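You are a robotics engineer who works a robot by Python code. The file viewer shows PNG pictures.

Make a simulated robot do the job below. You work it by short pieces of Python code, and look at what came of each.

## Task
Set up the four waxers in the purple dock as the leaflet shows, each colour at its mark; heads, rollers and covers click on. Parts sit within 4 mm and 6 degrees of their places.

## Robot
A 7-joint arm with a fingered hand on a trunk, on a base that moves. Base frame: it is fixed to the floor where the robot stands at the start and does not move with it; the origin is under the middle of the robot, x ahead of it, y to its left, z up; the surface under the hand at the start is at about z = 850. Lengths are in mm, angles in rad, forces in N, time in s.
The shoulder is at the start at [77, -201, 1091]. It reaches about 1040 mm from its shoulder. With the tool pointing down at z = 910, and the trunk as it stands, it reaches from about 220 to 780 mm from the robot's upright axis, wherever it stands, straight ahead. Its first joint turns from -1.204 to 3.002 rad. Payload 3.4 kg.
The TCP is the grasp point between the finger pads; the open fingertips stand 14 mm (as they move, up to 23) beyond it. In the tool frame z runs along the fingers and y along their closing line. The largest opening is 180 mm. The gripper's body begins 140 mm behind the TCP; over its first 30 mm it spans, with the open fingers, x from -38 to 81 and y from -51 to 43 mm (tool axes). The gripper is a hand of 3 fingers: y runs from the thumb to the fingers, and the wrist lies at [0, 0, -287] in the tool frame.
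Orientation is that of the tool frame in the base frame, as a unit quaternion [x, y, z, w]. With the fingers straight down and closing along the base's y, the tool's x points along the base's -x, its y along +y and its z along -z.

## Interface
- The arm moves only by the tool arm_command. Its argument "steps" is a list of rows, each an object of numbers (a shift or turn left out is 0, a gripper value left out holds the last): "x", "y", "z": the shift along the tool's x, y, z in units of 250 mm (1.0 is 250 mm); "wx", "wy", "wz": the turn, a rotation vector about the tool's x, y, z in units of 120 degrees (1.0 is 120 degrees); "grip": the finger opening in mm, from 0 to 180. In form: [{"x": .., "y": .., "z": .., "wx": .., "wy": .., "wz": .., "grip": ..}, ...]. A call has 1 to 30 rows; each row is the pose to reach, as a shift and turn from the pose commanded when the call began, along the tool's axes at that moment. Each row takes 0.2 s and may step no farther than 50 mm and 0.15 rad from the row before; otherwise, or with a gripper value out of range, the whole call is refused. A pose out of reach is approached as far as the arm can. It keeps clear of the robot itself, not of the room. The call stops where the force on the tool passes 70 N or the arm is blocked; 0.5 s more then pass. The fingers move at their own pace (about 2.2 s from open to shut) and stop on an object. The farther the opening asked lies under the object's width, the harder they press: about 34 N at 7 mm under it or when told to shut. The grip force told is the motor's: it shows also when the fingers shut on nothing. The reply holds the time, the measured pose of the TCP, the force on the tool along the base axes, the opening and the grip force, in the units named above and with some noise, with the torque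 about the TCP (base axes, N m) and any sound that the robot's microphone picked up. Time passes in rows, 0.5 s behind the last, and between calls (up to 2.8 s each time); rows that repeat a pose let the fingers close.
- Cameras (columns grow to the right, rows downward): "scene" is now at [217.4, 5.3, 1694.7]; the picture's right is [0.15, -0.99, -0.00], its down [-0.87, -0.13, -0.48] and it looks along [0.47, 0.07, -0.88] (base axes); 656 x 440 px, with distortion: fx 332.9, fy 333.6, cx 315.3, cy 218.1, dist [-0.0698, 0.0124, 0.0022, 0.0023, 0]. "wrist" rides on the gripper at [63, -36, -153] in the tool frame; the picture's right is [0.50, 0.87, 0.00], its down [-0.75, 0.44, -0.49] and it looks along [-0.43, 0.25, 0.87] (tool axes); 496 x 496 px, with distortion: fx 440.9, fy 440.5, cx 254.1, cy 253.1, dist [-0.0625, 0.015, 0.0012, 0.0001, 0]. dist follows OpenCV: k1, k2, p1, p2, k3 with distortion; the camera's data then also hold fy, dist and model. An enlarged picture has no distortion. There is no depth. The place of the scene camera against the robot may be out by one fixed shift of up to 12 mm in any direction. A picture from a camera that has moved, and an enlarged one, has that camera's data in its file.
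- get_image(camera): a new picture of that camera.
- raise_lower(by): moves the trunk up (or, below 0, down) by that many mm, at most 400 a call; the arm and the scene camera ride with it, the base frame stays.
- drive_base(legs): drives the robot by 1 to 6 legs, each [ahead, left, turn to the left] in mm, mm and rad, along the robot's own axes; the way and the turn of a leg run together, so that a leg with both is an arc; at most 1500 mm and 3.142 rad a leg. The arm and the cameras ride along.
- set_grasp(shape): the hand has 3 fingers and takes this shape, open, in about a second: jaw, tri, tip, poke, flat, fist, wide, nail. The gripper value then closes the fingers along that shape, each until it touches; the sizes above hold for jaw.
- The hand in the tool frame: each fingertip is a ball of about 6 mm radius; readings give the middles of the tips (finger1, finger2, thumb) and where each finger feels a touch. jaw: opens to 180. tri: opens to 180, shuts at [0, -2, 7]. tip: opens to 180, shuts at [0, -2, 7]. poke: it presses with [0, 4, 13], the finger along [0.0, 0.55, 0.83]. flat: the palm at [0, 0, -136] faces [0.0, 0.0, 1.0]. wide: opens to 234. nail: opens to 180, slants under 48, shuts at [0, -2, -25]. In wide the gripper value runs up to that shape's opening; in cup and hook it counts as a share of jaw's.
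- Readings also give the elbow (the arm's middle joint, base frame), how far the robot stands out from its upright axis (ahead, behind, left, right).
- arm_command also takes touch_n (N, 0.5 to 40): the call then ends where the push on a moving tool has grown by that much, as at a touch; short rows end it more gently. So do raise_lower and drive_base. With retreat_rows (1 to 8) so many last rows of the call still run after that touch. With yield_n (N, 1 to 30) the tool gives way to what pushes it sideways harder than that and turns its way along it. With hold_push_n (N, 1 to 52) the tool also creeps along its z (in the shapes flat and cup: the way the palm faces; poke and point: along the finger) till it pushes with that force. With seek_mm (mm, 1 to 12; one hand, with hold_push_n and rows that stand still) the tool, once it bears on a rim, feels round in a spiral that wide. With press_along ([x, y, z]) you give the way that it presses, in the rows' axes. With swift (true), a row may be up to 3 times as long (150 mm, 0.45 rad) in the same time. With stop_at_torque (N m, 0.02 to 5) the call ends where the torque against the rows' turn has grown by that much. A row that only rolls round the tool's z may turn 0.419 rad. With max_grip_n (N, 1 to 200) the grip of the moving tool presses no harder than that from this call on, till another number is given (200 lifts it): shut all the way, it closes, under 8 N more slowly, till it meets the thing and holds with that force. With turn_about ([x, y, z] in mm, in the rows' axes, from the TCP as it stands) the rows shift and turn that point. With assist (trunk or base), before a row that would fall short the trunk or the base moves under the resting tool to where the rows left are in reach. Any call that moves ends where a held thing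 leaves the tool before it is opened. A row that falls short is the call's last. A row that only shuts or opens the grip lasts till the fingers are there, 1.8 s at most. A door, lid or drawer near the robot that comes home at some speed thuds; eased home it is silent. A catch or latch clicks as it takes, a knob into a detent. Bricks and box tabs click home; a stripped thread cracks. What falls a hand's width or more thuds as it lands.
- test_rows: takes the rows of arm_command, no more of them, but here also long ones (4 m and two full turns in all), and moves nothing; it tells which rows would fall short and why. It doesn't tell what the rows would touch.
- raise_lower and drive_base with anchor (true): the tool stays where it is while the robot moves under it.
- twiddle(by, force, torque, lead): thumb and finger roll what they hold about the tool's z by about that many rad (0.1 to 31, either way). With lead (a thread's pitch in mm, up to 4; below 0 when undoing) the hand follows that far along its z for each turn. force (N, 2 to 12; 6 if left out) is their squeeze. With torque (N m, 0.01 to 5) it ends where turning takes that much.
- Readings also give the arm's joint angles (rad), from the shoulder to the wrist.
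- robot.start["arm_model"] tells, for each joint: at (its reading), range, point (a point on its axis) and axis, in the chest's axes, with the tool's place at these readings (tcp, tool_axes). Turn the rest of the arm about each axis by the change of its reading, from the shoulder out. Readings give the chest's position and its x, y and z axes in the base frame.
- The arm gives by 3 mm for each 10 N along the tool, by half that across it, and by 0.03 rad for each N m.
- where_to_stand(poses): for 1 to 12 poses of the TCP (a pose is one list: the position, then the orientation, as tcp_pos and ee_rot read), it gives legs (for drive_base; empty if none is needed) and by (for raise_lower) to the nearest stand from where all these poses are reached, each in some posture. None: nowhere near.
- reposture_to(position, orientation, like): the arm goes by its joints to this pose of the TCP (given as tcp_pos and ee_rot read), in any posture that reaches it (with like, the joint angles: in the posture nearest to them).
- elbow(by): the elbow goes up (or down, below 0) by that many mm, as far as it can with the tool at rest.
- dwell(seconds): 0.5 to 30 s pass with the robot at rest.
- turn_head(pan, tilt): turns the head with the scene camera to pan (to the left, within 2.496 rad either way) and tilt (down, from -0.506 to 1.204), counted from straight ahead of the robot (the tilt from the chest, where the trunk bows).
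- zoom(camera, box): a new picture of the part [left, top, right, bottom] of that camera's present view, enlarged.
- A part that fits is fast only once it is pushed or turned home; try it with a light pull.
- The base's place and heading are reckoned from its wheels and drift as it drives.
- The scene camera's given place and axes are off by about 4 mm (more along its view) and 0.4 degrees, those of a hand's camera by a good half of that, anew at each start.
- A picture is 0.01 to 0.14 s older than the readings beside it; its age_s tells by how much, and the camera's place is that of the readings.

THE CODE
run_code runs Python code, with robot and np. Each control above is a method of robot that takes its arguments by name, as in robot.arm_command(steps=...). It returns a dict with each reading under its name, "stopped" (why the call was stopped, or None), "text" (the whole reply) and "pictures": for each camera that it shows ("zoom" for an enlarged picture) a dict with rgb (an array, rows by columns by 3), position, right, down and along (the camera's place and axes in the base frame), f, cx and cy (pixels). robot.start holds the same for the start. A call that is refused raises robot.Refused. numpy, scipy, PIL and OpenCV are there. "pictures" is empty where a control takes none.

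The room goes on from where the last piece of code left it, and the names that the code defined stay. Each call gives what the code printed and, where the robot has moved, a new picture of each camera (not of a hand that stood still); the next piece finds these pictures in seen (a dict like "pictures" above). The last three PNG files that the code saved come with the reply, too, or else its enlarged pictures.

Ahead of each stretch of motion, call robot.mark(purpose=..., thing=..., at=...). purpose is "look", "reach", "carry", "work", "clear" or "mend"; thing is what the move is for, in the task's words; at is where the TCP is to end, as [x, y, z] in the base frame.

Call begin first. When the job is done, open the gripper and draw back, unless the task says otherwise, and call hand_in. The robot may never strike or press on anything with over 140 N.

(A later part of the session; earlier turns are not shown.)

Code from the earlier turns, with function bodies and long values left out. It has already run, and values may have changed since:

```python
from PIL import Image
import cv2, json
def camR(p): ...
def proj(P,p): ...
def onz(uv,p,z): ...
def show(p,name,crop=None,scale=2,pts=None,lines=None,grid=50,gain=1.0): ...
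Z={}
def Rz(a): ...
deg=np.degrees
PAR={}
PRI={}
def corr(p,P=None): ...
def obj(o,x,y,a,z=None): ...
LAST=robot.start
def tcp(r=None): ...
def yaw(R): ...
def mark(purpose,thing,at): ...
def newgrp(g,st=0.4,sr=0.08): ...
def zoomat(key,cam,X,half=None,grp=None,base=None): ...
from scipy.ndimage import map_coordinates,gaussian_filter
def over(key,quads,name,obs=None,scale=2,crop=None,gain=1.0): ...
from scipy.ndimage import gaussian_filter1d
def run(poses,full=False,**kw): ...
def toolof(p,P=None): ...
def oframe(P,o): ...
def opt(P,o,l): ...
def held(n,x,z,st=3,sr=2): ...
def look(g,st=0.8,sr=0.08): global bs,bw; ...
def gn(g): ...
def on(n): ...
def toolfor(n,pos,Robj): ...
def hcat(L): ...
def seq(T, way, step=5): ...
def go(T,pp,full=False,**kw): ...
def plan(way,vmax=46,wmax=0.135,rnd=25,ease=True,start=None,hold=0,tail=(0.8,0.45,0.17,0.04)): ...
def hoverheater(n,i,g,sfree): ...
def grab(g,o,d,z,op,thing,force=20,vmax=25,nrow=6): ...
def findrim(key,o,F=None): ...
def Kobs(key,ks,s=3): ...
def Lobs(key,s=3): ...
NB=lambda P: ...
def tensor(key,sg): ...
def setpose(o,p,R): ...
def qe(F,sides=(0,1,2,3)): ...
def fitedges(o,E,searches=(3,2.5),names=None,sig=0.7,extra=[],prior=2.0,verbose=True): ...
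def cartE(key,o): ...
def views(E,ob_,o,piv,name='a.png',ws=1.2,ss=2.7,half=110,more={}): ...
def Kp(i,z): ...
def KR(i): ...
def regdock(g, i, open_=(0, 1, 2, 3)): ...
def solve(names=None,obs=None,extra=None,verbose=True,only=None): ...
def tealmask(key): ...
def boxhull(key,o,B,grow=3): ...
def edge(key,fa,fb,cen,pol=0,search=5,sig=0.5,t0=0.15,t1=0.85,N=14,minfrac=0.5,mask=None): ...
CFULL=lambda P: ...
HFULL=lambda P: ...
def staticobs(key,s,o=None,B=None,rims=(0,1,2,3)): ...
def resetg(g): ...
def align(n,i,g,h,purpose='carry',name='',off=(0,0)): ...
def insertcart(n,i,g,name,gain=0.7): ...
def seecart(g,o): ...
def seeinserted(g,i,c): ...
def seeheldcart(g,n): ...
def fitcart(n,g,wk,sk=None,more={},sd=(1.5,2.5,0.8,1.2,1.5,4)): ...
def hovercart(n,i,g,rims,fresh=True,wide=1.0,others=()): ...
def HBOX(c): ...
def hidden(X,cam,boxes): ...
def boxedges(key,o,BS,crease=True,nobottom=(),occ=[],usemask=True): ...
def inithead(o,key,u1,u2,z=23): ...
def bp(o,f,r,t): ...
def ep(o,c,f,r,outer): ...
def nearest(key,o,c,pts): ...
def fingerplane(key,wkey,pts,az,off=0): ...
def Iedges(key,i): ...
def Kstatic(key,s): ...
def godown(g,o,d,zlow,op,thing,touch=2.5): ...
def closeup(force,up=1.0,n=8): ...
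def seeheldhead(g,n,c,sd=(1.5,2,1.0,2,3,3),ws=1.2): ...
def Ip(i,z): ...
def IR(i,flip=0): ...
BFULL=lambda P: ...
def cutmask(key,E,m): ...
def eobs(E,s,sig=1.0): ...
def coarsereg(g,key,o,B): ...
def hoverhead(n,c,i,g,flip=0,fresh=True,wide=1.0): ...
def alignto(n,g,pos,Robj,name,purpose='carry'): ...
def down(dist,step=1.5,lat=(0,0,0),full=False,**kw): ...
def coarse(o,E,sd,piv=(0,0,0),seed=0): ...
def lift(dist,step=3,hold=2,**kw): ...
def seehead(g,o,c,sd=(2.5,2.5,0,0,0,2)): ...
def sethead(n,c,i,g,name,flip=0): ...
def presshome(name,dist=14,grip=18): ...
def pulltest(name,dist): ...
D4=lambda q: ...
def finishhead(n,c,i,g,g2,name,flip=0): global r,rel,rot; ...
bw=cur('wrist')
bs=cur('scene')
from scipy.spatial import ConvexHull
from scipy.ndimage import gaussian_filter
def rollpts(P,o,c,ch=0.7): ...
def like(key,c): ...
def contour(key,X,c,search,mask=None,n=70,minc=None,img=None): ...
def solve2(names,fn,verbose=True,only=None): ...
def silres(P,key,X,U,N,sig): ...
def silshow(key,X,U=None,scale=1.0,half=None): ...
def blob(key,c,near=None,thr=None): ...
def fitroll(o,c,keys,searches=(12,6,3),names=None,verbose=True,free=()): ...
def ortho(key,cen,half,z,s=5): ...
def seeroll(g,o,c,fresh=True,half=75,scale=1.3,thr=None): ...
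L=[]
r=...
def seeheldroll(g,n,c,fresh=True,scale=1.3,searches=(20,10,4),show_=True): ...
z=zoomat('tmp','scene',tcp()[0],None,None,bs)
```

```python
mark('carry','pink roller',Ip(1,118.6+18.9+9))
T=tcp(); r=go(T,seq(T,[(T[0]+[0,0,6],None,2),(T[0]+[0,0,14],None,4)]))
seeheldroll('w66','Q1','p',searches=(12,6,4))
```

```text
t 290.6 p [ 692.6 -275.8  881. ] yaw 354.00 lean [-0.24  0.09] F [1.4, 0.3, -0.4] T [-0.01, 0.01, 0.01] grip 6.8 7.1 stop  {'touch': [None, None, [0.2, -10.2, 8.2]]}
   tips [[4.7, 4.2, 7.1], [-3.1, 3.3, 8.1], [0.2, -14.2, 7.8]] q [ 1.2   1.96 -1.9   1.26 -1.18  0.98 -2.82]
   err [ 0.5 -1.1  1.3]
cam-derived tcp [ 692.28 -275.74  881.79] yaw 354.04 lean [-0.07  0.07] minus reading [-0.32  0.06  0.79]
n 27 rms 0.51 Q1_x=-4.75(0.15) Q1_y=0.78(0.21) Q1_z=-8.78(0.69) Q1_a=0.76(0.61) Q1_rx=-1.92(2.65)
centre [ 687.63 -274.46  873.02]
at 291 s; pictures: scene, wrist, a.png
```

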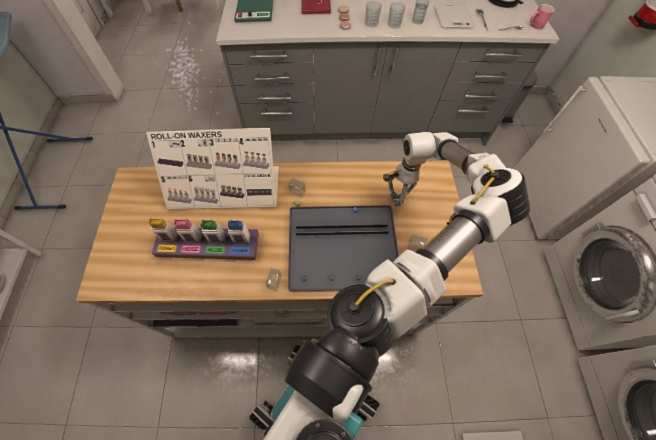

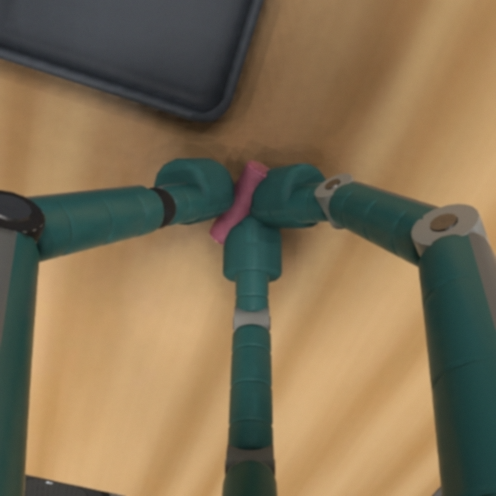

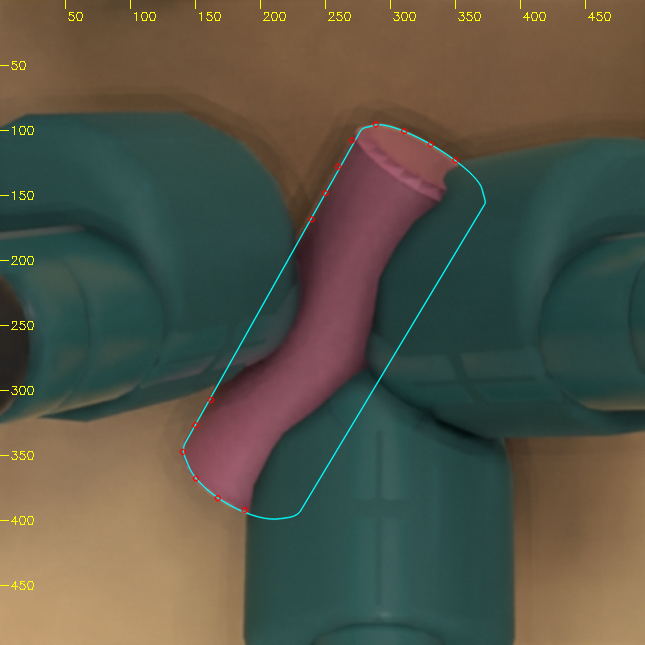

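```python
cols='ypgb'
for i,c in enumerate(cols):
    o='A%d'%i; p=Ip(i,PAR['cH']); obj(o,p[0],p[1],PAR['I%d_a'%i],p[2]-PAR['zt']); PRI[o+'_z']=(PAR[o+'_z'],0.2)
resetg('S64')
for s in (5,3):
    st=staticobs('S64_K01',s,rims=())+staticobs('S64_K23',s,rims=()); solve(gn('S64'),st,verbose=s==3)
L=[]
for i,c in enumerate(cols):
    o='A%d'%i; k='S64_K01' if i<2 else 'S64_K23'; mk=lambda:{k:boxedges(k,o,HBOX(c),usemask=None)}
    print(coarse(o,mk(),[1,1,0,0,0,0.5],(0,0,10))); E=mk(); ob_=fitedges(o,E,searches=(3,2),names=[o+'_x',o+'_y',o+'_a'],sig=0.6)
    u,v=proj(opt(PAR,o,[0,0,10]),corr(Z[k]))[0]; L.append(over(k,E[k],None,ob_,scale=3,crop=(u-60,v-50,u+60,v+50))); print(oframe(PAR,o)[0],Kp(i,0),PAR['K%d_a'%i])
Image.fromarray(hcat(L)).save('a.png')
```

```text
n 106 rms 0.63 bad []
gS64_tx=0.86(1.00) gS64_ty=-0.44(0.93) gS64_tz=0.10(0.88) gS64_rx=0.00(0.05) gS64_ry=0.02(0.05) gS64_rz=0.01(0.03)
0.86
n 28 rms 0.99 bad []
A0_x=470.86(0.10) A0_y=530.64(0.11) A0_a=181.99(0.39)
[470.86 530.64 990.68] [469.84 531.17 865.52] 182.87431004466256
0.77
n 28 rms 0.96 bad []
A1_x=474.57(0.11) A1_y=446.14(0.10) A1_a=184.23(0.43)
[474.57 446.14 990.77] [473.58 446.13 865.54] 183.11493643821646
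0.86
n 26 rms 1.27 bad [(9, 'S64_K23', 3.2)]
A2_x=477.45(0.11) A2_y=359.60(0.10) A2_a=182.62(0.51)
[477.45 359.6  990.5 ] [477.71 359.22 865.35] 182.69296446560622
0.86
n 28 rms 1.22 bad []
A3_x=482.59(0.11) A3_y=271.92(0.10) A3_a=182.11(0.43)
[482.59 271.92 990.65] [481.8  273.32 865.53] 182.7491568927315
at 291 s; pictures: a.png
```

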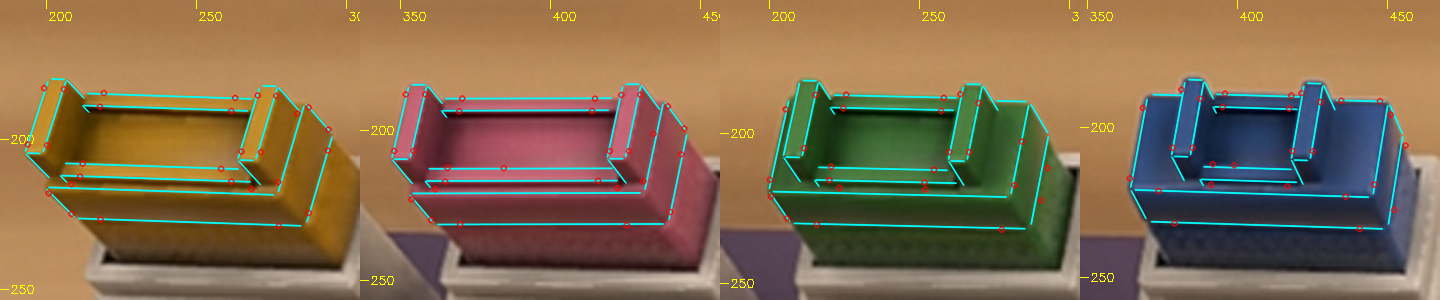

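```python
RS=18.9
def Ap(i,z): return opt(PAR,'A%d'%i,[0,0,z])
def AR(i,flip=0): return oframe(PAR,'A%d'%i)[1]@Rz(np.pi*flip)
PAR['Q1_rx']=-0.5; PAR['A1_a']=183.5
a,Ra=toolfor('Q1',Ap(1,RS+20),AR(1,1)); print(a,yaw(Ra))
p0,R0=tcp(); mark('carry','pink roller',a-[0,0,20])
pp=plan([(p0+[-10,20,70],None),((590,60,1065),358),(a+[5,-50,35],Ra),(a,Ra)],rnd=40)
print(len(pp)); r=run(pp)
def rollhull(key,o,c,grow=3):
    m=np.zeros(Z[key]['rgb'].shape[:2],np.uint8); cv2.fillConvexPoly(m,cv2.convexHull(np.round(proj(rollpts(PAR,o,c),corr(Z[key]))).astype(np.int32)),1)
    return cv2.dilate(m,np.ones((2*grow+1,)*2,np.uint8))>0
def shots(g,n,i):
    o=n+'@'+g; look(g); newgrp('S'+g,1.5,0.1)
    zoomat(g+'_D','wrist',Kp(i,60),150,g,bw); zoomat('S'+g,'scene',Kp(i,110)+[0,-20 if i<2 else 20,0],None,'S'+g,bs); zoomat(g+'_G','wrist',(opt(PAR,o,[0,0,0])+Ap(i,15))/2,80,g,bw)
shots('w67','Q1',1)
k='w67_G'; u,v=proj(Ap(1,25),corr(Z['Sw67']))[0]
Image.fromarray(hcat([show(Z[k],None,scale=1.5,gain=1.3),show(Z['Sw67'],None,scale=4,crop=(u-90,v-90,u+90,v+90),gain=1.3)])).save('a.png')
```

```text
[ 479.35  445.51 1038.44] 2.7399538835670296
22
t 296.0 p [ 480.   446.6 1037.3] yaw 2.27 lean [0.56 0.42] F [0.6, 0.2, -0.3] T [0.01, 0.02, -0.03] grip 6.9 6.9 stop  {'touch': [None, None, [0.5, -9.7, 8.7]]}
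   tips [[4.7, 4.2, 7.1], [-3.1, 3.3, 8.1], [0.4, -13.4, 6.7]] q [ 1.35  0.62 -1.12  1.1  -1.89  1.76 -1.72]
   err [ 0.65  1.09 -1.14] [-0.08 -0.58 -0.47]
cam-derived tcp [ 480.2   446.43 1035.97] yaw 2.39 lean [0.22 0.55] minus reading [ 0.2  -0.17 -1.33]
at 296 s; pictures: scene, wrist, a.png
```

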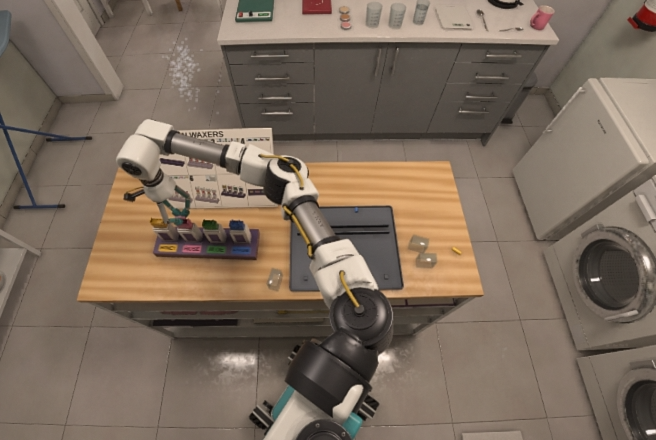

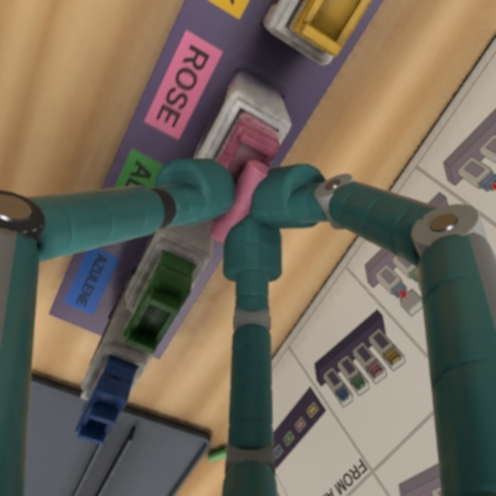

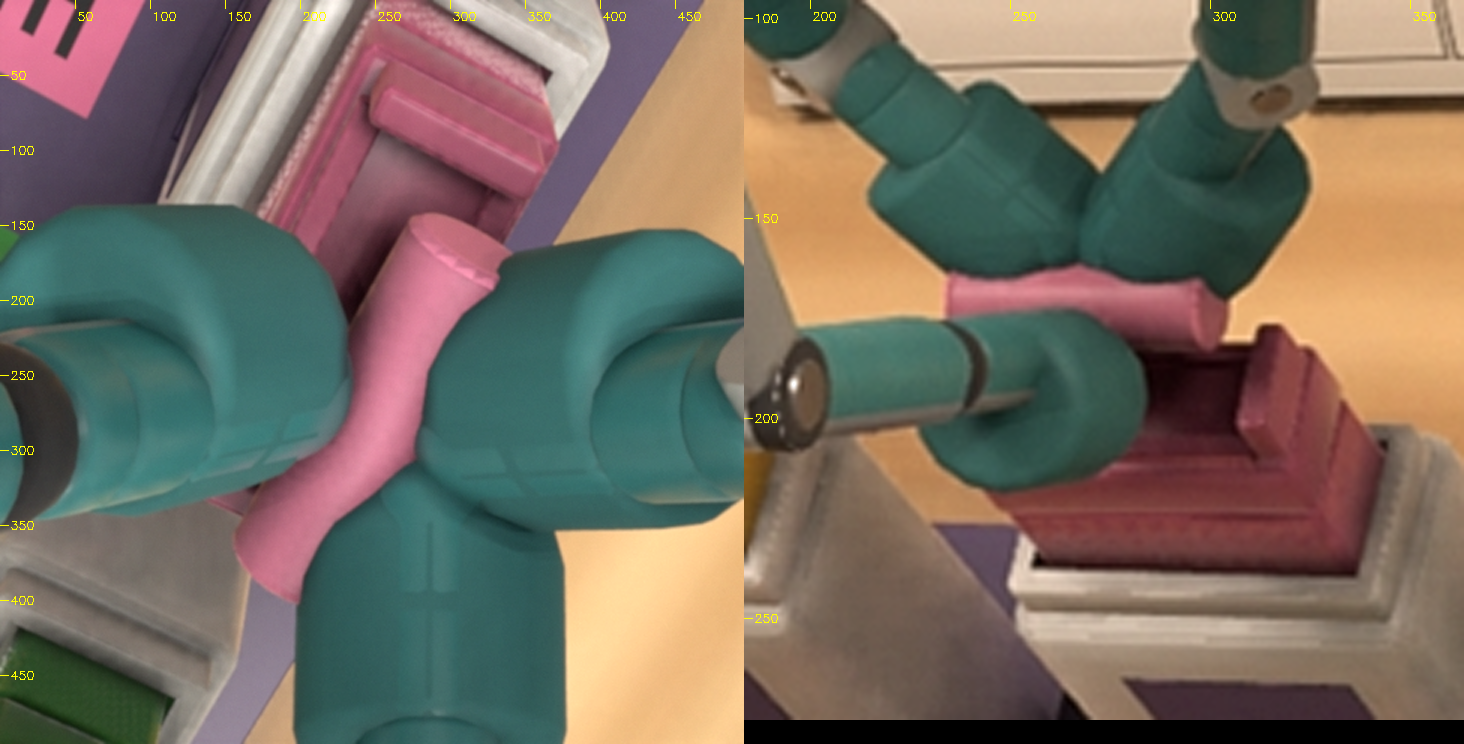

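```python
def contour2(key,X,search,mask=None,n=80):
    uv=proj(X,corr(Z[key])); h=uv[ConvexHull(uv).vertices]; d=np.roll(h,-1,0)-h; l=np.linalg.norm(d,axis=1); S=np.r_[0,np.cumsum(l)]
    im=np.log(gaussian_filter(Z[key]['rgb'].astype(float),(0.7,0.7,0))+15); H,Wd=im.shape[:2]; out=[]; ts=np.arange(-search-2,search+2.01,0.25)
    for s in np.linspace(0,S[-1],n,endpoint=False):
        j=np.searchsorted(S,s,'right')-1; q=h[j]+d[j]*(s-S[j])/l[j]; nn=np.array([d[j,1],-d[j,0]])/l[j]; t=np.array([-nn[1],nn[0]]); pts=q+ts[:,None]*nn
        if pts.min()<2 or pts[:,0].max()>Wd-3 or pts[:,1].max()>H-3: continue
        pr=np.mean([[map_coordinates(im[...,ch],(pts+k*t).T[::-1],order=1) for ch in range(3)] for k in (-1.5,0,1.5)],0)
        G=np.gradient(gaussian_filter1d(pr,3,axis=1),0.25,axis=1); g=np.sqrt((G.mean(0)**2)+4*((G-G.mean(0))**2).sum(0)); k=8+np.argmax(g[8:-8])
        if k in (8,len(g)-9) or g[k]<0.025: continue
        u=q+ts[k]*nn; at=lambda w:mask[int(round(min(max(w[1],0),H-1))),int(round(min(max(w[0],0),Wd-1)))]
        if mask is not None and any(at(w) for w in (u,u+2*nn,q,q-2*nn)): continue
        out.append((u,nn))
    return (np.array([o[0] for o in out]),np.array([o[1] for o in out])) if out else (np.zeros((0,2)),np.zeros((0,2)))
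def rob(r): return np.sign(r)*np.sqrt(4*np.log1p(r*r/4))
def tight(key):
    im=gaussian_filter(Z[key]['rgb'].astype(float),(0.7,0.7,0))+3; R_,G_,B_=[im[...,i] for i in range(3)]
    return (G_>1.12*R_)&(B_>0.72*G_)&(B_<1.18*G_)
def hoverroll(n,c,i,g,flip=0,fresh=True,wide=1.0,dims=()):
    o=n+'@'+g; wk,dk,sk=g+'_G',g+'_D','S'+g; A='A%d'%i
    if fresh: shots(g,n,i)
    resetg(g); resetg('S'+g); RB=lambda P:(np.array([-6,-17,-6.]),np.array([6,17,6.]),1)
    coarsereg(g,dk,o,RB)
    for s in (4,3):
        st=staticobs(dk,s,o,RB,())+staticobs(sk,min(s,4),o,RB,()); solve(gn(g)+gn('S'+g),st,verbose=False)
    mk=lambda:{k:cutmask(k,boxedges(k,A,HBOX(c),usemask='all'),rollhull(k,o,c,3)) for k in (wk,sk)}
    s2=coarse(A,mk(),np.array([0.6,0.6,0,0,0,0.4])*wide,(0,0,15)); nm=[n+'_'+s for s in ('x','y','z','a','rx')]
    for s in (6*wide,4,3):
        E=mk(); ob_=eobs(E,min(s,4)); C={k:contour2(k,rollpts(PAR,o,c),s*(1 if k==wk else 0.6),tealmask(k) if k==wk else tight(k),n=80 if k==wk else 40) for k in (wk,sk)}
        for k in nm: PRI[k]=(PAR[k],1.5)
        for k in on(A): PRI[k]=(PAR[k],0.7 if k[-1]!='z' else 0.1)
        ex=lambda P:rob(np.concatenate([silres(P,k,rollpts(P,o,c),*C[k],1.5 if k==wk else 0.9) for k in C]))
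        solve(nm+on(A)+gn(g)+gn('S'+g)+list(dims),ob_+st,extra=ex,verbose=s==3,only=(n,A,'r'))
    p,R=oframe(PAR,o); rel=AR(i).T@(p-Ap(i,RS)); ax=AR(i).T@R[:,1]; ax*=np.sign(ax[1]); rot=np.array([deg(np.arcsin(ax[2])),0,deg(np.arctan2(-ax[0],ax[1]))])
    print('score',s2,'g',[round(PAR[k],2) for k in gn(g)],'\nrel to seat: pos',rel,'rot',rot); L=[]
    for k in (wk,sk):
        cc=corr(Z[k]); uv=proj(rollpts(PAR,o,c),cc); h=uv[ConvexHull(uv).vertices]; ls=list(zip(h,np.roll(h,-1,0)))+[tuple(proj([a(PAR),b(PAR)],cc)) for a,b in E[k]]
        u,v=proj(Ap(i,20),cc)[0]; pts=[q[1] for q in ob_ if q[0]==k]+list(C[k][0][::1 if k==wk else 2])
        L.append(show(Z[k],None,scale=1.3 if k==wk else 4,crop=None if k==wk else (u-80,v-80,u+80,v+80),lines=ls,pts=pts,gain=1.3))
    Image.fromarray(hcat(L)).save('a.png'); return rel,rot
rel,rot=hoverroll('Q1','p',1,'w67',1,fresh=False,wide=1.5)
```

```text
n 130 rms 0.94 bad [(28, 'w67_G', 3.0), (29, 'w67_G', 3.0), (32, 'Sw67', 4.1)]
Q1_x=-4.97(0.12) Q1_y=1.12(0.11) Q1_z=-8.44(0.31) Q1_a=0.68(0.49) Q1_rx=-0.77(1.14) A1_x=474.45(0.13) A1_y=446.13(0.13) A1_z=138.69(0.10) A1_a=184.47(0.25)
score 0.83 g [2.19, -1.96, -0.67, 0.01, -0.05, -0.01] 
rel to seat: pos [-3.03  0.88 17.25] rot [ 0.22  0.   -1.41]
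at 296 s; pictures: a.png
```

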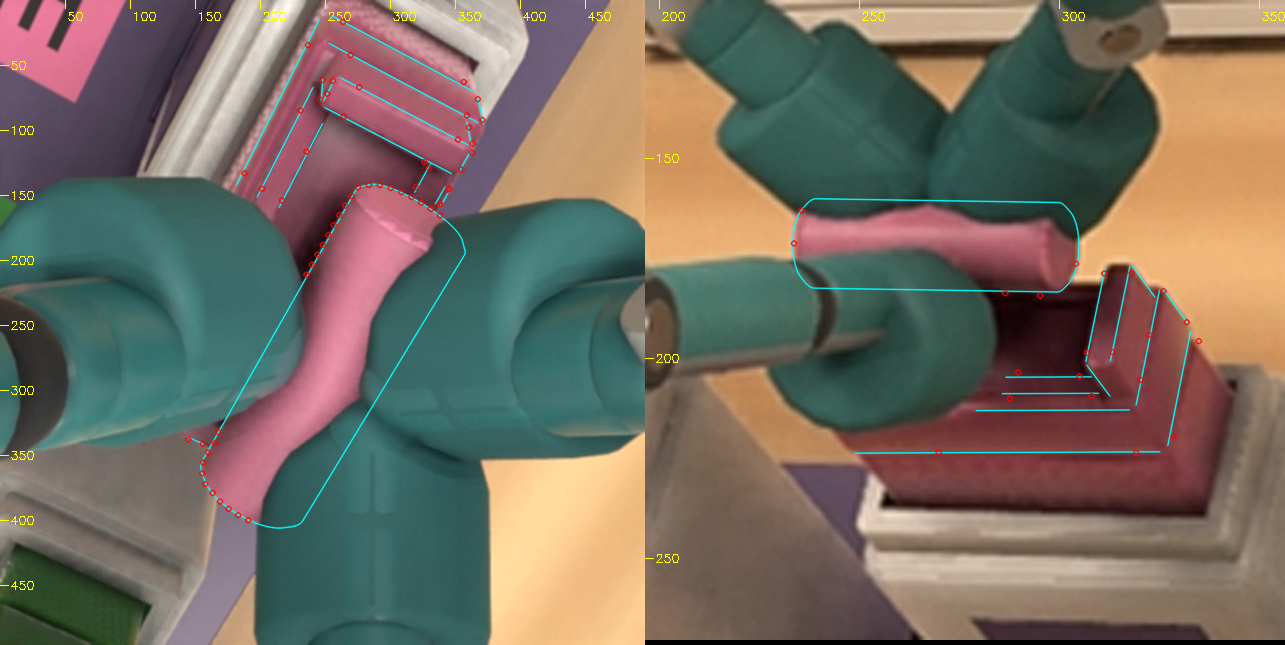

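```python
PAR['A1_a']=183.9
r=alignto('Q1','w67',Ap(1,RS+12),AR(1,1),'pink roller')
rel,rot=hoverroll('Q1','p',1,'w68',1)
```

```text
t 297.1 p [ 476.   446.6 1030.7] yaw 3.40 lean [0.31 0.33] F [-0.5, 0.1, -0.3] T [0.01, -0.01, 0.0] grip 6.9 7.0 stop  {'touch': [None, None, [0.3, -9.6, 7.9]]}
   tips [[4.7, 4.2, 7.1], [-3.1, 3.3, 8.1], [0.4, -13.4, 6.7]] q [ 1.35  0.62 -1.12  1.11 -1.89  1.75 -1.74]
   err [-0.97 -0.68 -1.32]
cam-derived tcp [ 477.81  446.26 1029.55] yaw 3.35 lean [0.14 0.42] minus reading [ 1.81 -0.34 -1.15]
n 126 rms 0.84 bad [(1, 'w68_G', 3.0)]
Q1_x=-4.91(0.13) Q1_y=1.07(0.11) Q1_z=-8.57(0.31) Q1_a=0.81(0.52) Q1_rx=-1.18(1.13) A1_x=474.44(0.12) A1_y=446.24(0.13) A1_z=138.66(0.09) A1_a=184.77(0.13)
score 0.83 g [1.38, -1.85, -0.19, 0.03, -0.02, -0.02] 
rel to seat: pos [ 0.22  0.91 11.18] rot [ 0.74  0.   -0.64]
at 297 s; pictures: scene, wrist, a.png
```

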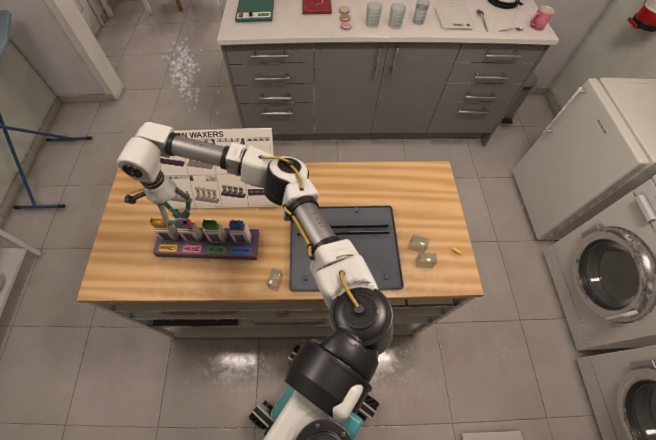

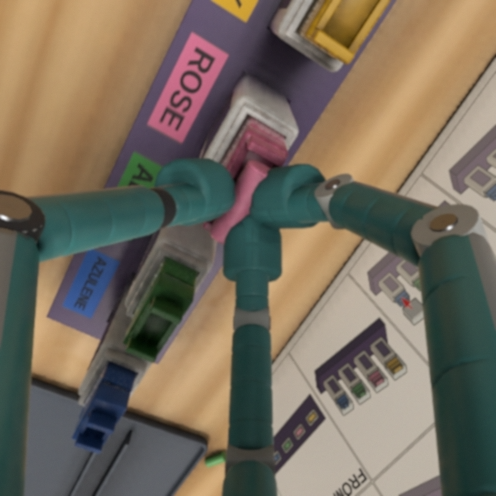

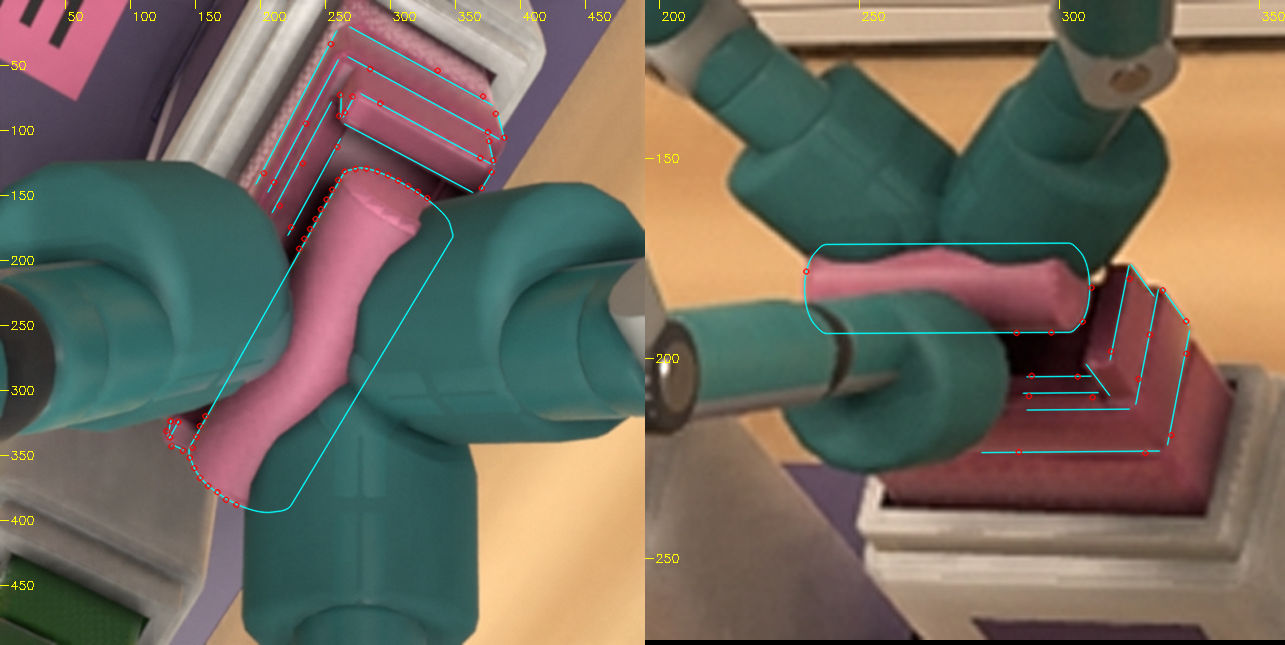

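```python
def setroll(n,c,i,g,name,flip=0,touch=3,below=3):
    T=toolof(Z[g]); p,R=oframe(PAR,n+'@'+g); h=(p-Ap(i,RS))[2]; d=Ap(i,RS+h)-p
    mark('carry',name,T[0]+d-[0,0,h])
    return go(T,seq(T,[(T[0]+d-[0,0,0.3],None,0.6),(T[0]+d-[0,0,h+below],None,1.5)]),touch_n=touch)
r=setroll('Q1','p',1,'w68','pink roller between the ears',1)
rel,rot=hoverroll('Q1','p',1,'w69',1)
```

```text
t 300.2 p [ 476.3  448.2 1019.9] yaw 3.32 lean [0.22 0.9 ] F [-0.9, 0.0, 2.7] T [-0.02, -0.01, -0.02] grip 6.7 6.5 stop stopped in row 12: the force on the tool changed by as much as was asked; the commanded pose now lies on the r {'touch': [None, None, [-0.2, -10.5, 8.3]]}
   tips [[4.7, 4.2, 7.1], [-4.3, 3.2, 7.1], [0.4, -13.4, 6.7]] q [ 1.33  0.62 -1.12  1.11 -1.89  1.72 -1.74]
   err [0.16 0.68 3.38]
cam-derived tcp [ 476.4   447.42 1018.74] yaw 3.30 lean [-0.03  0.91] minus reading [ 0.1  -0.78 -1.16]
n 124 rms 0.84 bad [(29, 'Sw69', 3.2)]
Q1_x=-5.45(0.35) Q1_y=2.07(0.17) Q1_z=-6.35(0.38) Q1_a=0.59(1.26) Q1_rx=0.33(1.37) A1_x=474.81(0.13) A1_y=446.56(0.13) A1_z=138.70(0.09) A1_a=184.91(0.12)
score 0.83 g [2.93, -1.62, 0.42, 0.0, -0.0, 0.02] 
rel to seat: pos [ 0.93 -1.19  3.2 ] rot [-1.24  0.   -0.99]
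at 300 s; pictures: scene, wrist, a.png
```

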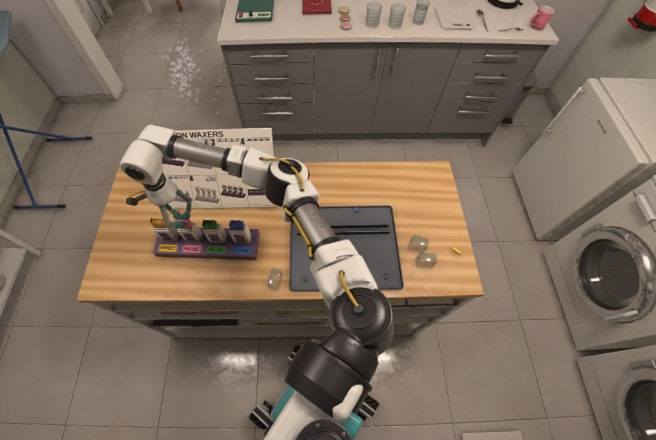

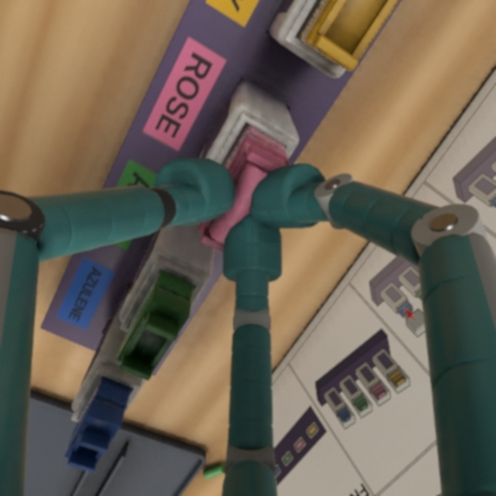

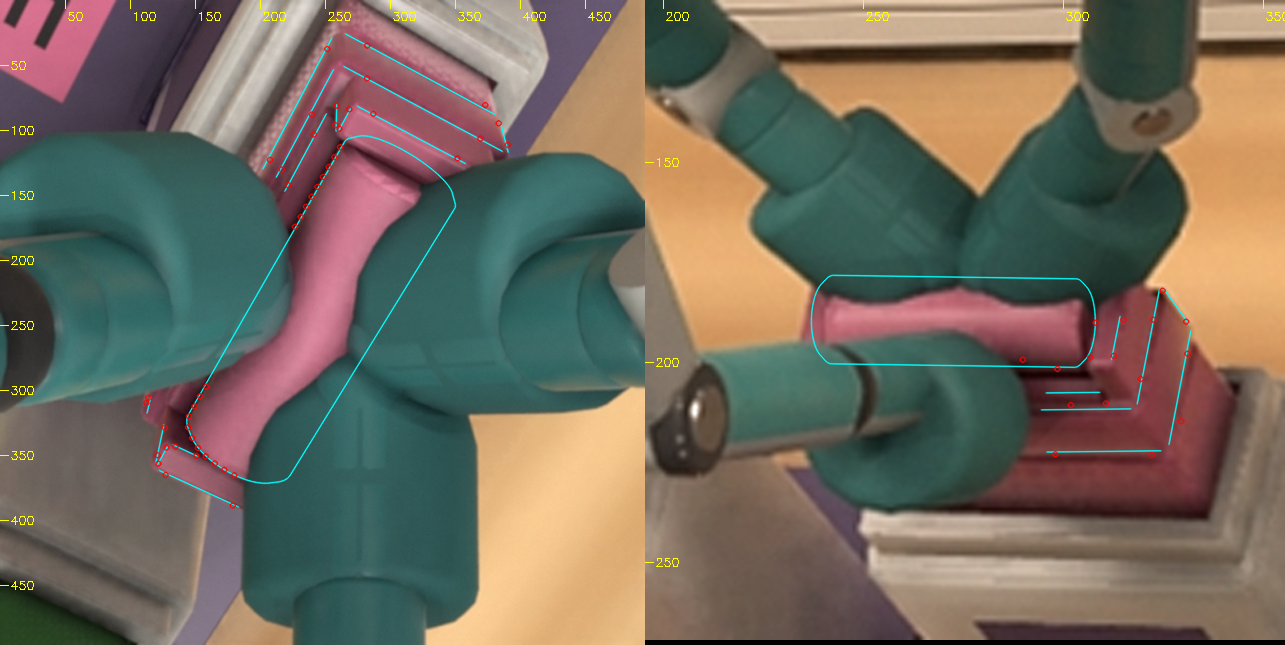

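```python
def warpto(k,k0):
    # picture k resampled in the pixel grid of k0, both fixed to the hand
    a,b=Z[k],Z[k0]; Ra=camR(Z[k.split('_')[0]]).T@camR(a); Rb=camR(Z[k0.split('_')[0]]).T@camR(b)
    K=lambda p:np.array([[p['f'],0,p['cx']],[0,p['f'],p['cy']],[0,0,1.]])
    H=K(b)@Rb.T@Ra@np.linalg.inv(K(a)); return cv2.warpPerspective(np.ascontiguousarray(a['rgb']),H,b['rgb'].shape[1::-1],flags=cv2.INTER_CUBIC)
A_=Z['w68_G']['rgb']; B_=warpto('w69_G','w68_G')
Image.fromarray(hcat([show({'rgb':x},None,crop=(80,70,300,330),scale=3,gain=1.3) for x in (A_,B_)])).save('a.png')
print(LAST['text'])
```

```text
time_s: 300.2
tcp_pos: [476.3, 448.2, 1019.9]
ee_rot: [0.686, 0.727, 0.007, -0.004]
force: [-0.9, 0.0, 2.7]
ft_torque: [-0.02, -0.01, -0.02]
grip_width: 6.7
gripper_force: 6.5
shape: jaw
fingertips: [[4.7, 4.2, 7.1], [-4.3, 3.2, 7.1], [0.4, -13.4, 6.7]]
touch: [-, -, [-0.2, -10.5, 8.3]]
joint angles: [1.33, 0.625, -1.124, 1.108, -1.894, 1.724, -1.737]
elbow: [468.2, 89.1, 1260.6]
joints allow a turn about the tool's z of: [4.887, -1.222]
trunk travel left (down, up): [-434.0, 109.0]
robot x, y, heading: [-49.7, -9.3, 1.053]
stands out: [731.0, 287.0, 262.0, 489.0]
chest position: [-45.3, -8.4, 1327.5]
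chest axes: [[0.4957, 0.8684, -0.0102], [-0.8684, 0.4958, 0.0043], [0.0088, 0.0068, 0.9999]]
head pan, tilt: [-0.979, 1.07]
stopped in row 12: the force on the tool changed by as much as was asked; the commanded pose now lies on the row's line, as far along as the tool got
at 300 s; pictures: a.png
```

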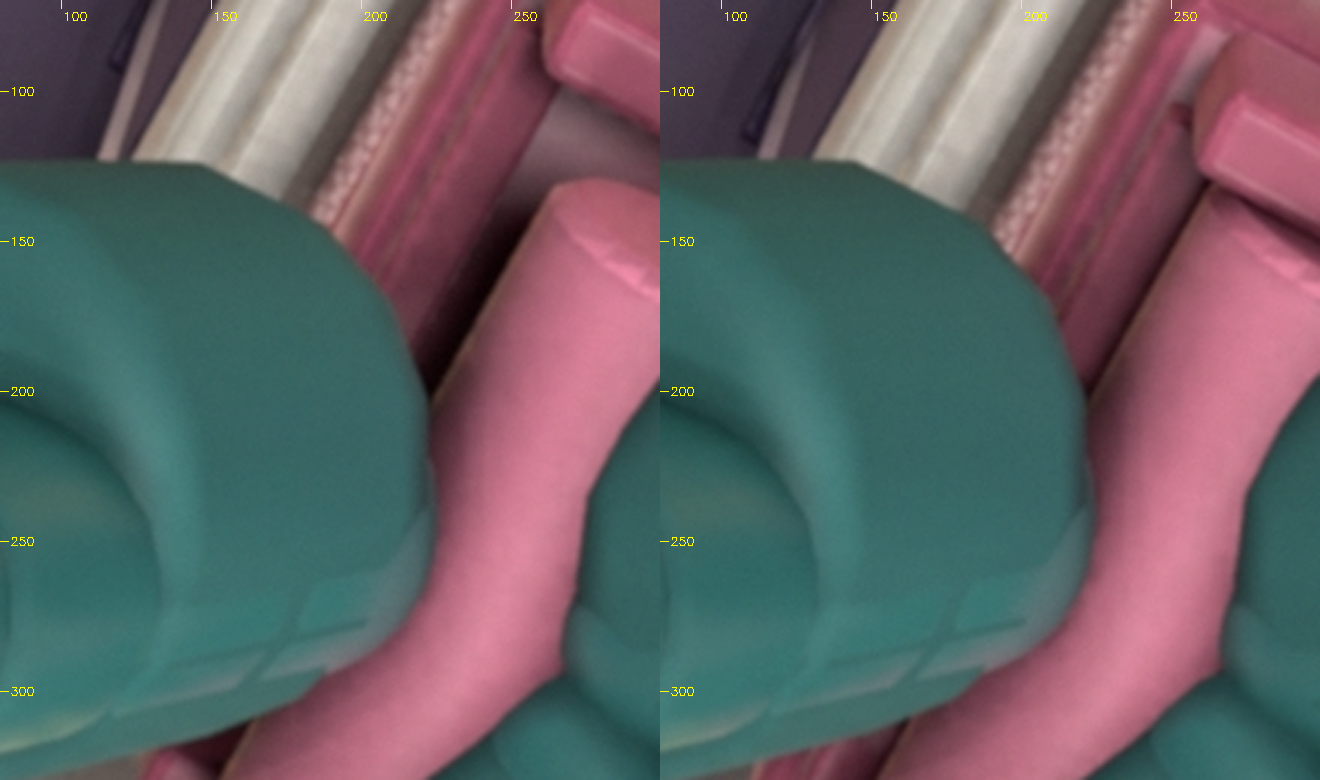

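```python
mark('work','click the pink roller between the ears',tcp()[0]-[0,0,2])
r=down(8,step=1.2,touch_n=11)
print(r.get('heard'))
PAR['Q1_z']=-7.5; PAR['Q1_y']=1.3; PAR['Q1_x']=-5.1
rel,rot=hoverroll('Q1','p',1,'w70',1)
```

```text
t 302.4 p [ 477.3  447.6 1020.2] yaw 3.32 lean [0.22 0.9 ] F [-0.6, 0.2, 1.4] T [-0.01, -0.01, 0.02] grip 7.6 6.3 stop stopped in row 7: the force on the tool changed by as much as was asked; the commanded pose now lies on the ro {'touch': [None, [-3.9, 1.6, 11.6], [-0.7, -10.4, 7.2]], 'heard': 'snap'}
   tips [[4.7, 4.2, 7.1], [-4.3, 3.2, 7.1], [0.4, -13.4, 6.7]] q [ 1.33  0.62 -1.13  1.1  -1.89  1.72 -1.74]
   err [ 1.  -0.6  8.3]
snap
cam-derived tcp [ 476.55  447.56 1018.69] yaw 3.25 lean [-0.02  0.86] minus reading [-0.75 -0.04 -1.51]
n 122 rms 0.83 bad []
Q1_x=-5.32(0.14) Q1_y=1.83(0.16) Q1_z=-6.56(0.35) Q1_a=1.62(0.46) Q1_rx=-1.01(1.20) A1_x=474.76(0.13) A1_y=447.13(0.13) A1_z=138.72(0.09) A1_a=184.87(0.13)
score 0.83 g [2.72, -1.41, -0.1, -0.02, -0.01, 0.07] 
rel to seat: pos [ 0.75 -0.71  2.43] rot [0.17 0.   0.08]
at 302 s; pictures: scene, wrist, a.png
```

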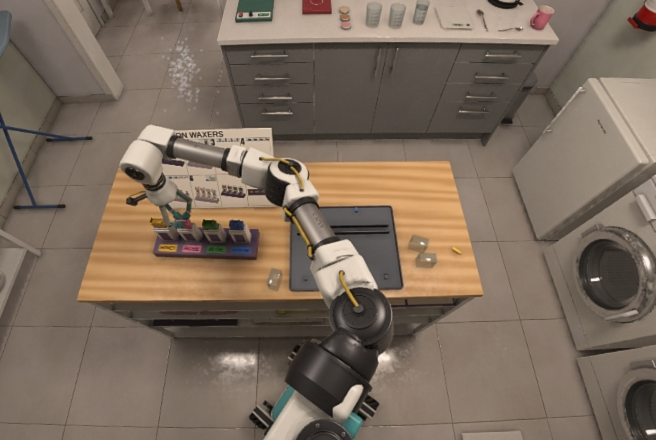

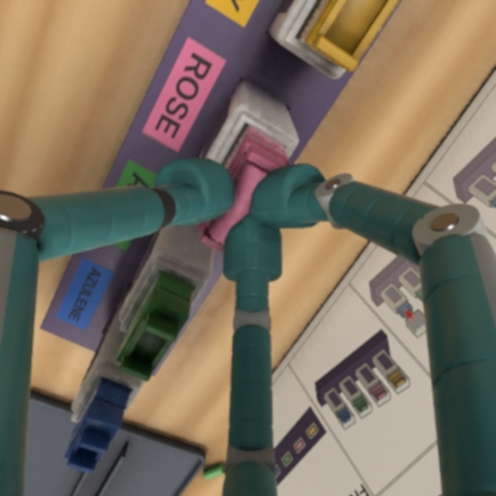

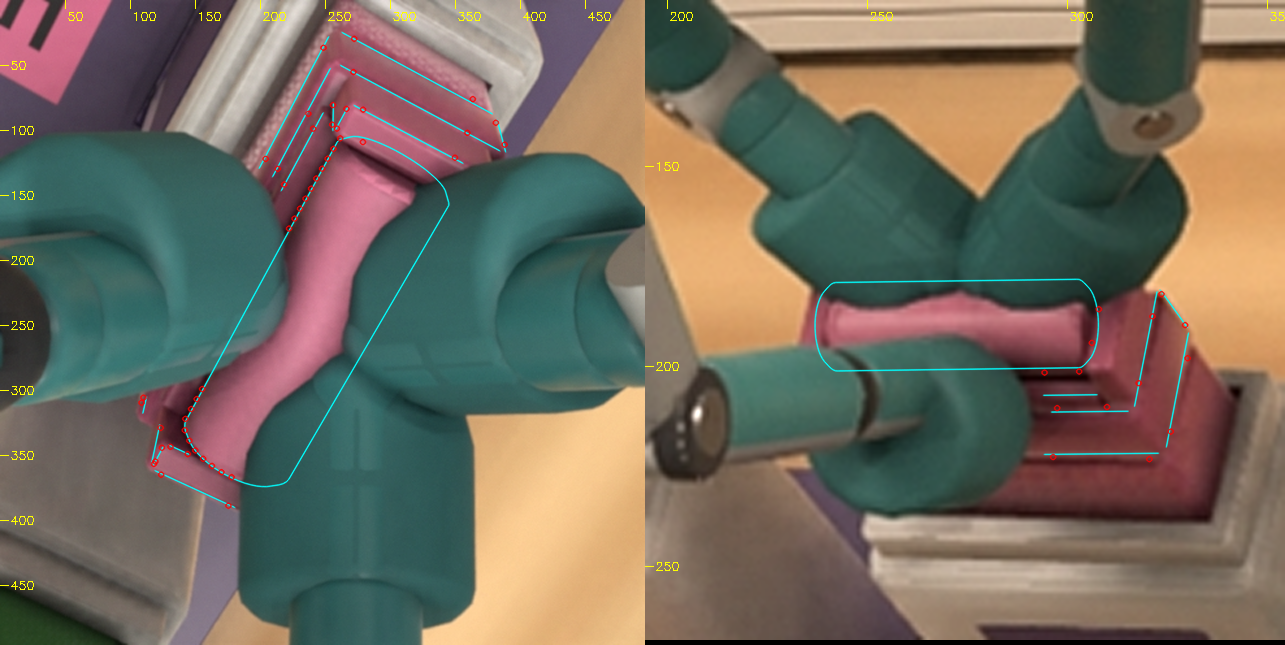

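```python
r=pulltest('the pink roller',3.5)
rel,rot=hoverroll('Q1','p',1,'w71',1)
```

```text
t 303.1 p [ 476.5  448.  1022.3] yaw 3.32 lean [0.22 0.9 ] F [0.1, 0.4, -0.1] T [-0.01, -0.02, -0.01] grip 7.4 7.3 stop  {'mean force': [0.05, -0.28, -0.52], 'touch': [None, None, [0.5, -10.1, 7.0]], 'heard': 'pop'}
   tips [[4.7, 4.2, 7.1], [-4.3, 3.2, 7.1], [0.4, -13.4, 6.7]] q [ 1.33  0.62 -1.13  1.11 -1.89  1.73 -1.74]
   err [-0.8  0.4 -1.4]
cam-derived tcp [ 476.69  449.37 1021.06] yaw 3.32 lean [0.07 0.96] minus reading [ 0.19  1.37 -1.24]
n 120 rms 0.72 bad []
Q1_x=-5.28(0.11) Q1_y=1.29(0.16) Q1_z=-7.24(0.33) Q1_a=2.01(0.87) Q1_rx=1.90(1.17) A1_x=474.30(0.13) A1_y=446.55(0.13) A1_z=138.75(0.09) A1_a=184.97(0.13)
score 0.81 g [1.76, -2.95, 0.07, -0.04, -0.03, 0.02] 
rel to seat: pos [ 0.99 -0.96  4.28] rot [-2.8   0.    0.39]
at 303 s; pictures: scene, wrist, a.png
```

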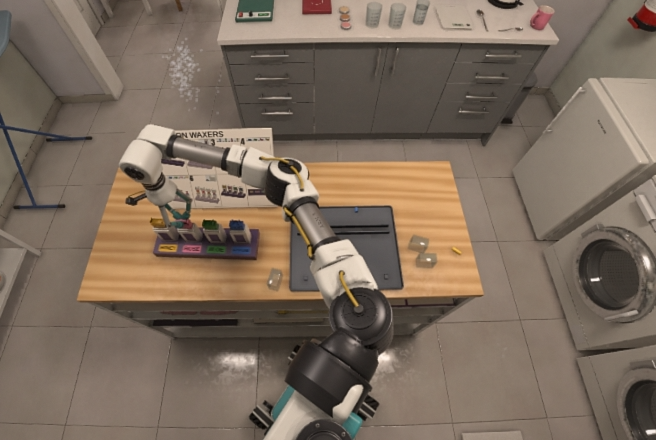

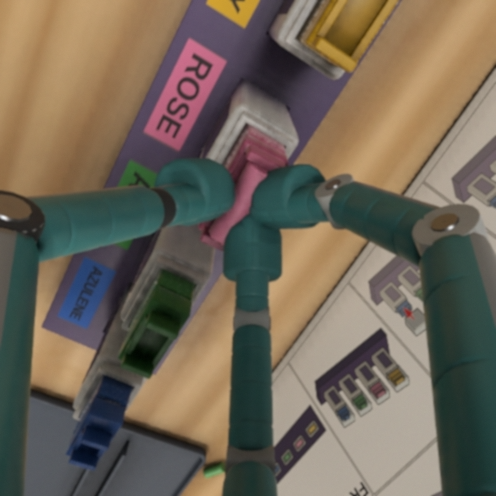

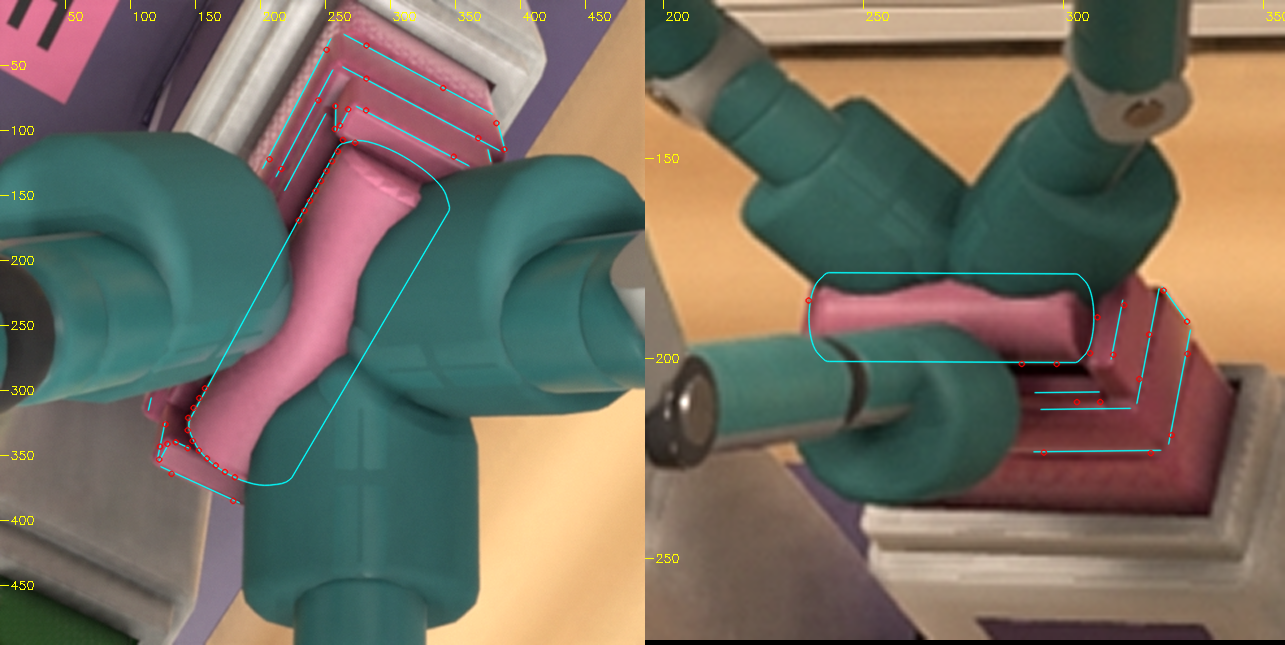

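```python
mark('mend','pink roller, lift it clear of its catch',tcp()[0]+[0,0,7])
r=lift(7,step=3.5,hold=1)
PAR['Q1_rx']=0
rel,rot=hoverroll('Q1','p',1,'w72',1)
```

```text
t 304.0 p [ 476.6  447.4 1028.9] yaw 3.32 lean [0.22 0.9 ] F [-0.1, -0.7, 0.2] T [0.01, -0.01, -0.03] grip 7.4 6.4 stop  {'touch': [None, None, [0.5, -10.2, 8.0]]}
   tips [[4.7, 4.2, 7.1], [-4.3, 3.2, 7.1], [0.4, -13.4, 6.7]] q [ 1.34  0.62 -1.12  1.11 -1.89  1.74 -1.74]
   err [ 0.1 -0.6 -0.4]
cam-derived tcp [ 476.97  447.4  1029.35] yaw 3.28 lean [-0.07  0.87] minus reading [0.37 0.   0.45]
n 122 rms 0.88 bad [(27, 'Sw72', 3.1)]
Q1_x=-4.98(0.15) Q1_y=0.95(0.11) Q1_z=-8.56(0.31) Q1_a=1.30(0.53) Q1_rx=-1.31(1.09) A1_x=474.50(0.12) A1_y=446.67(0.13) A1_z=138.66(0.10) A1_a=184.90(0.14)
score 0.83 g [2.23, -1.52, -0.97, 0.03, -0.08, 0.03] 
rel to seat: pos [ 0.09 -0.11 10.26] rot [ 0.41  0.   -0.29]
at 304 s; pictures: scene, wrist, a.png
```

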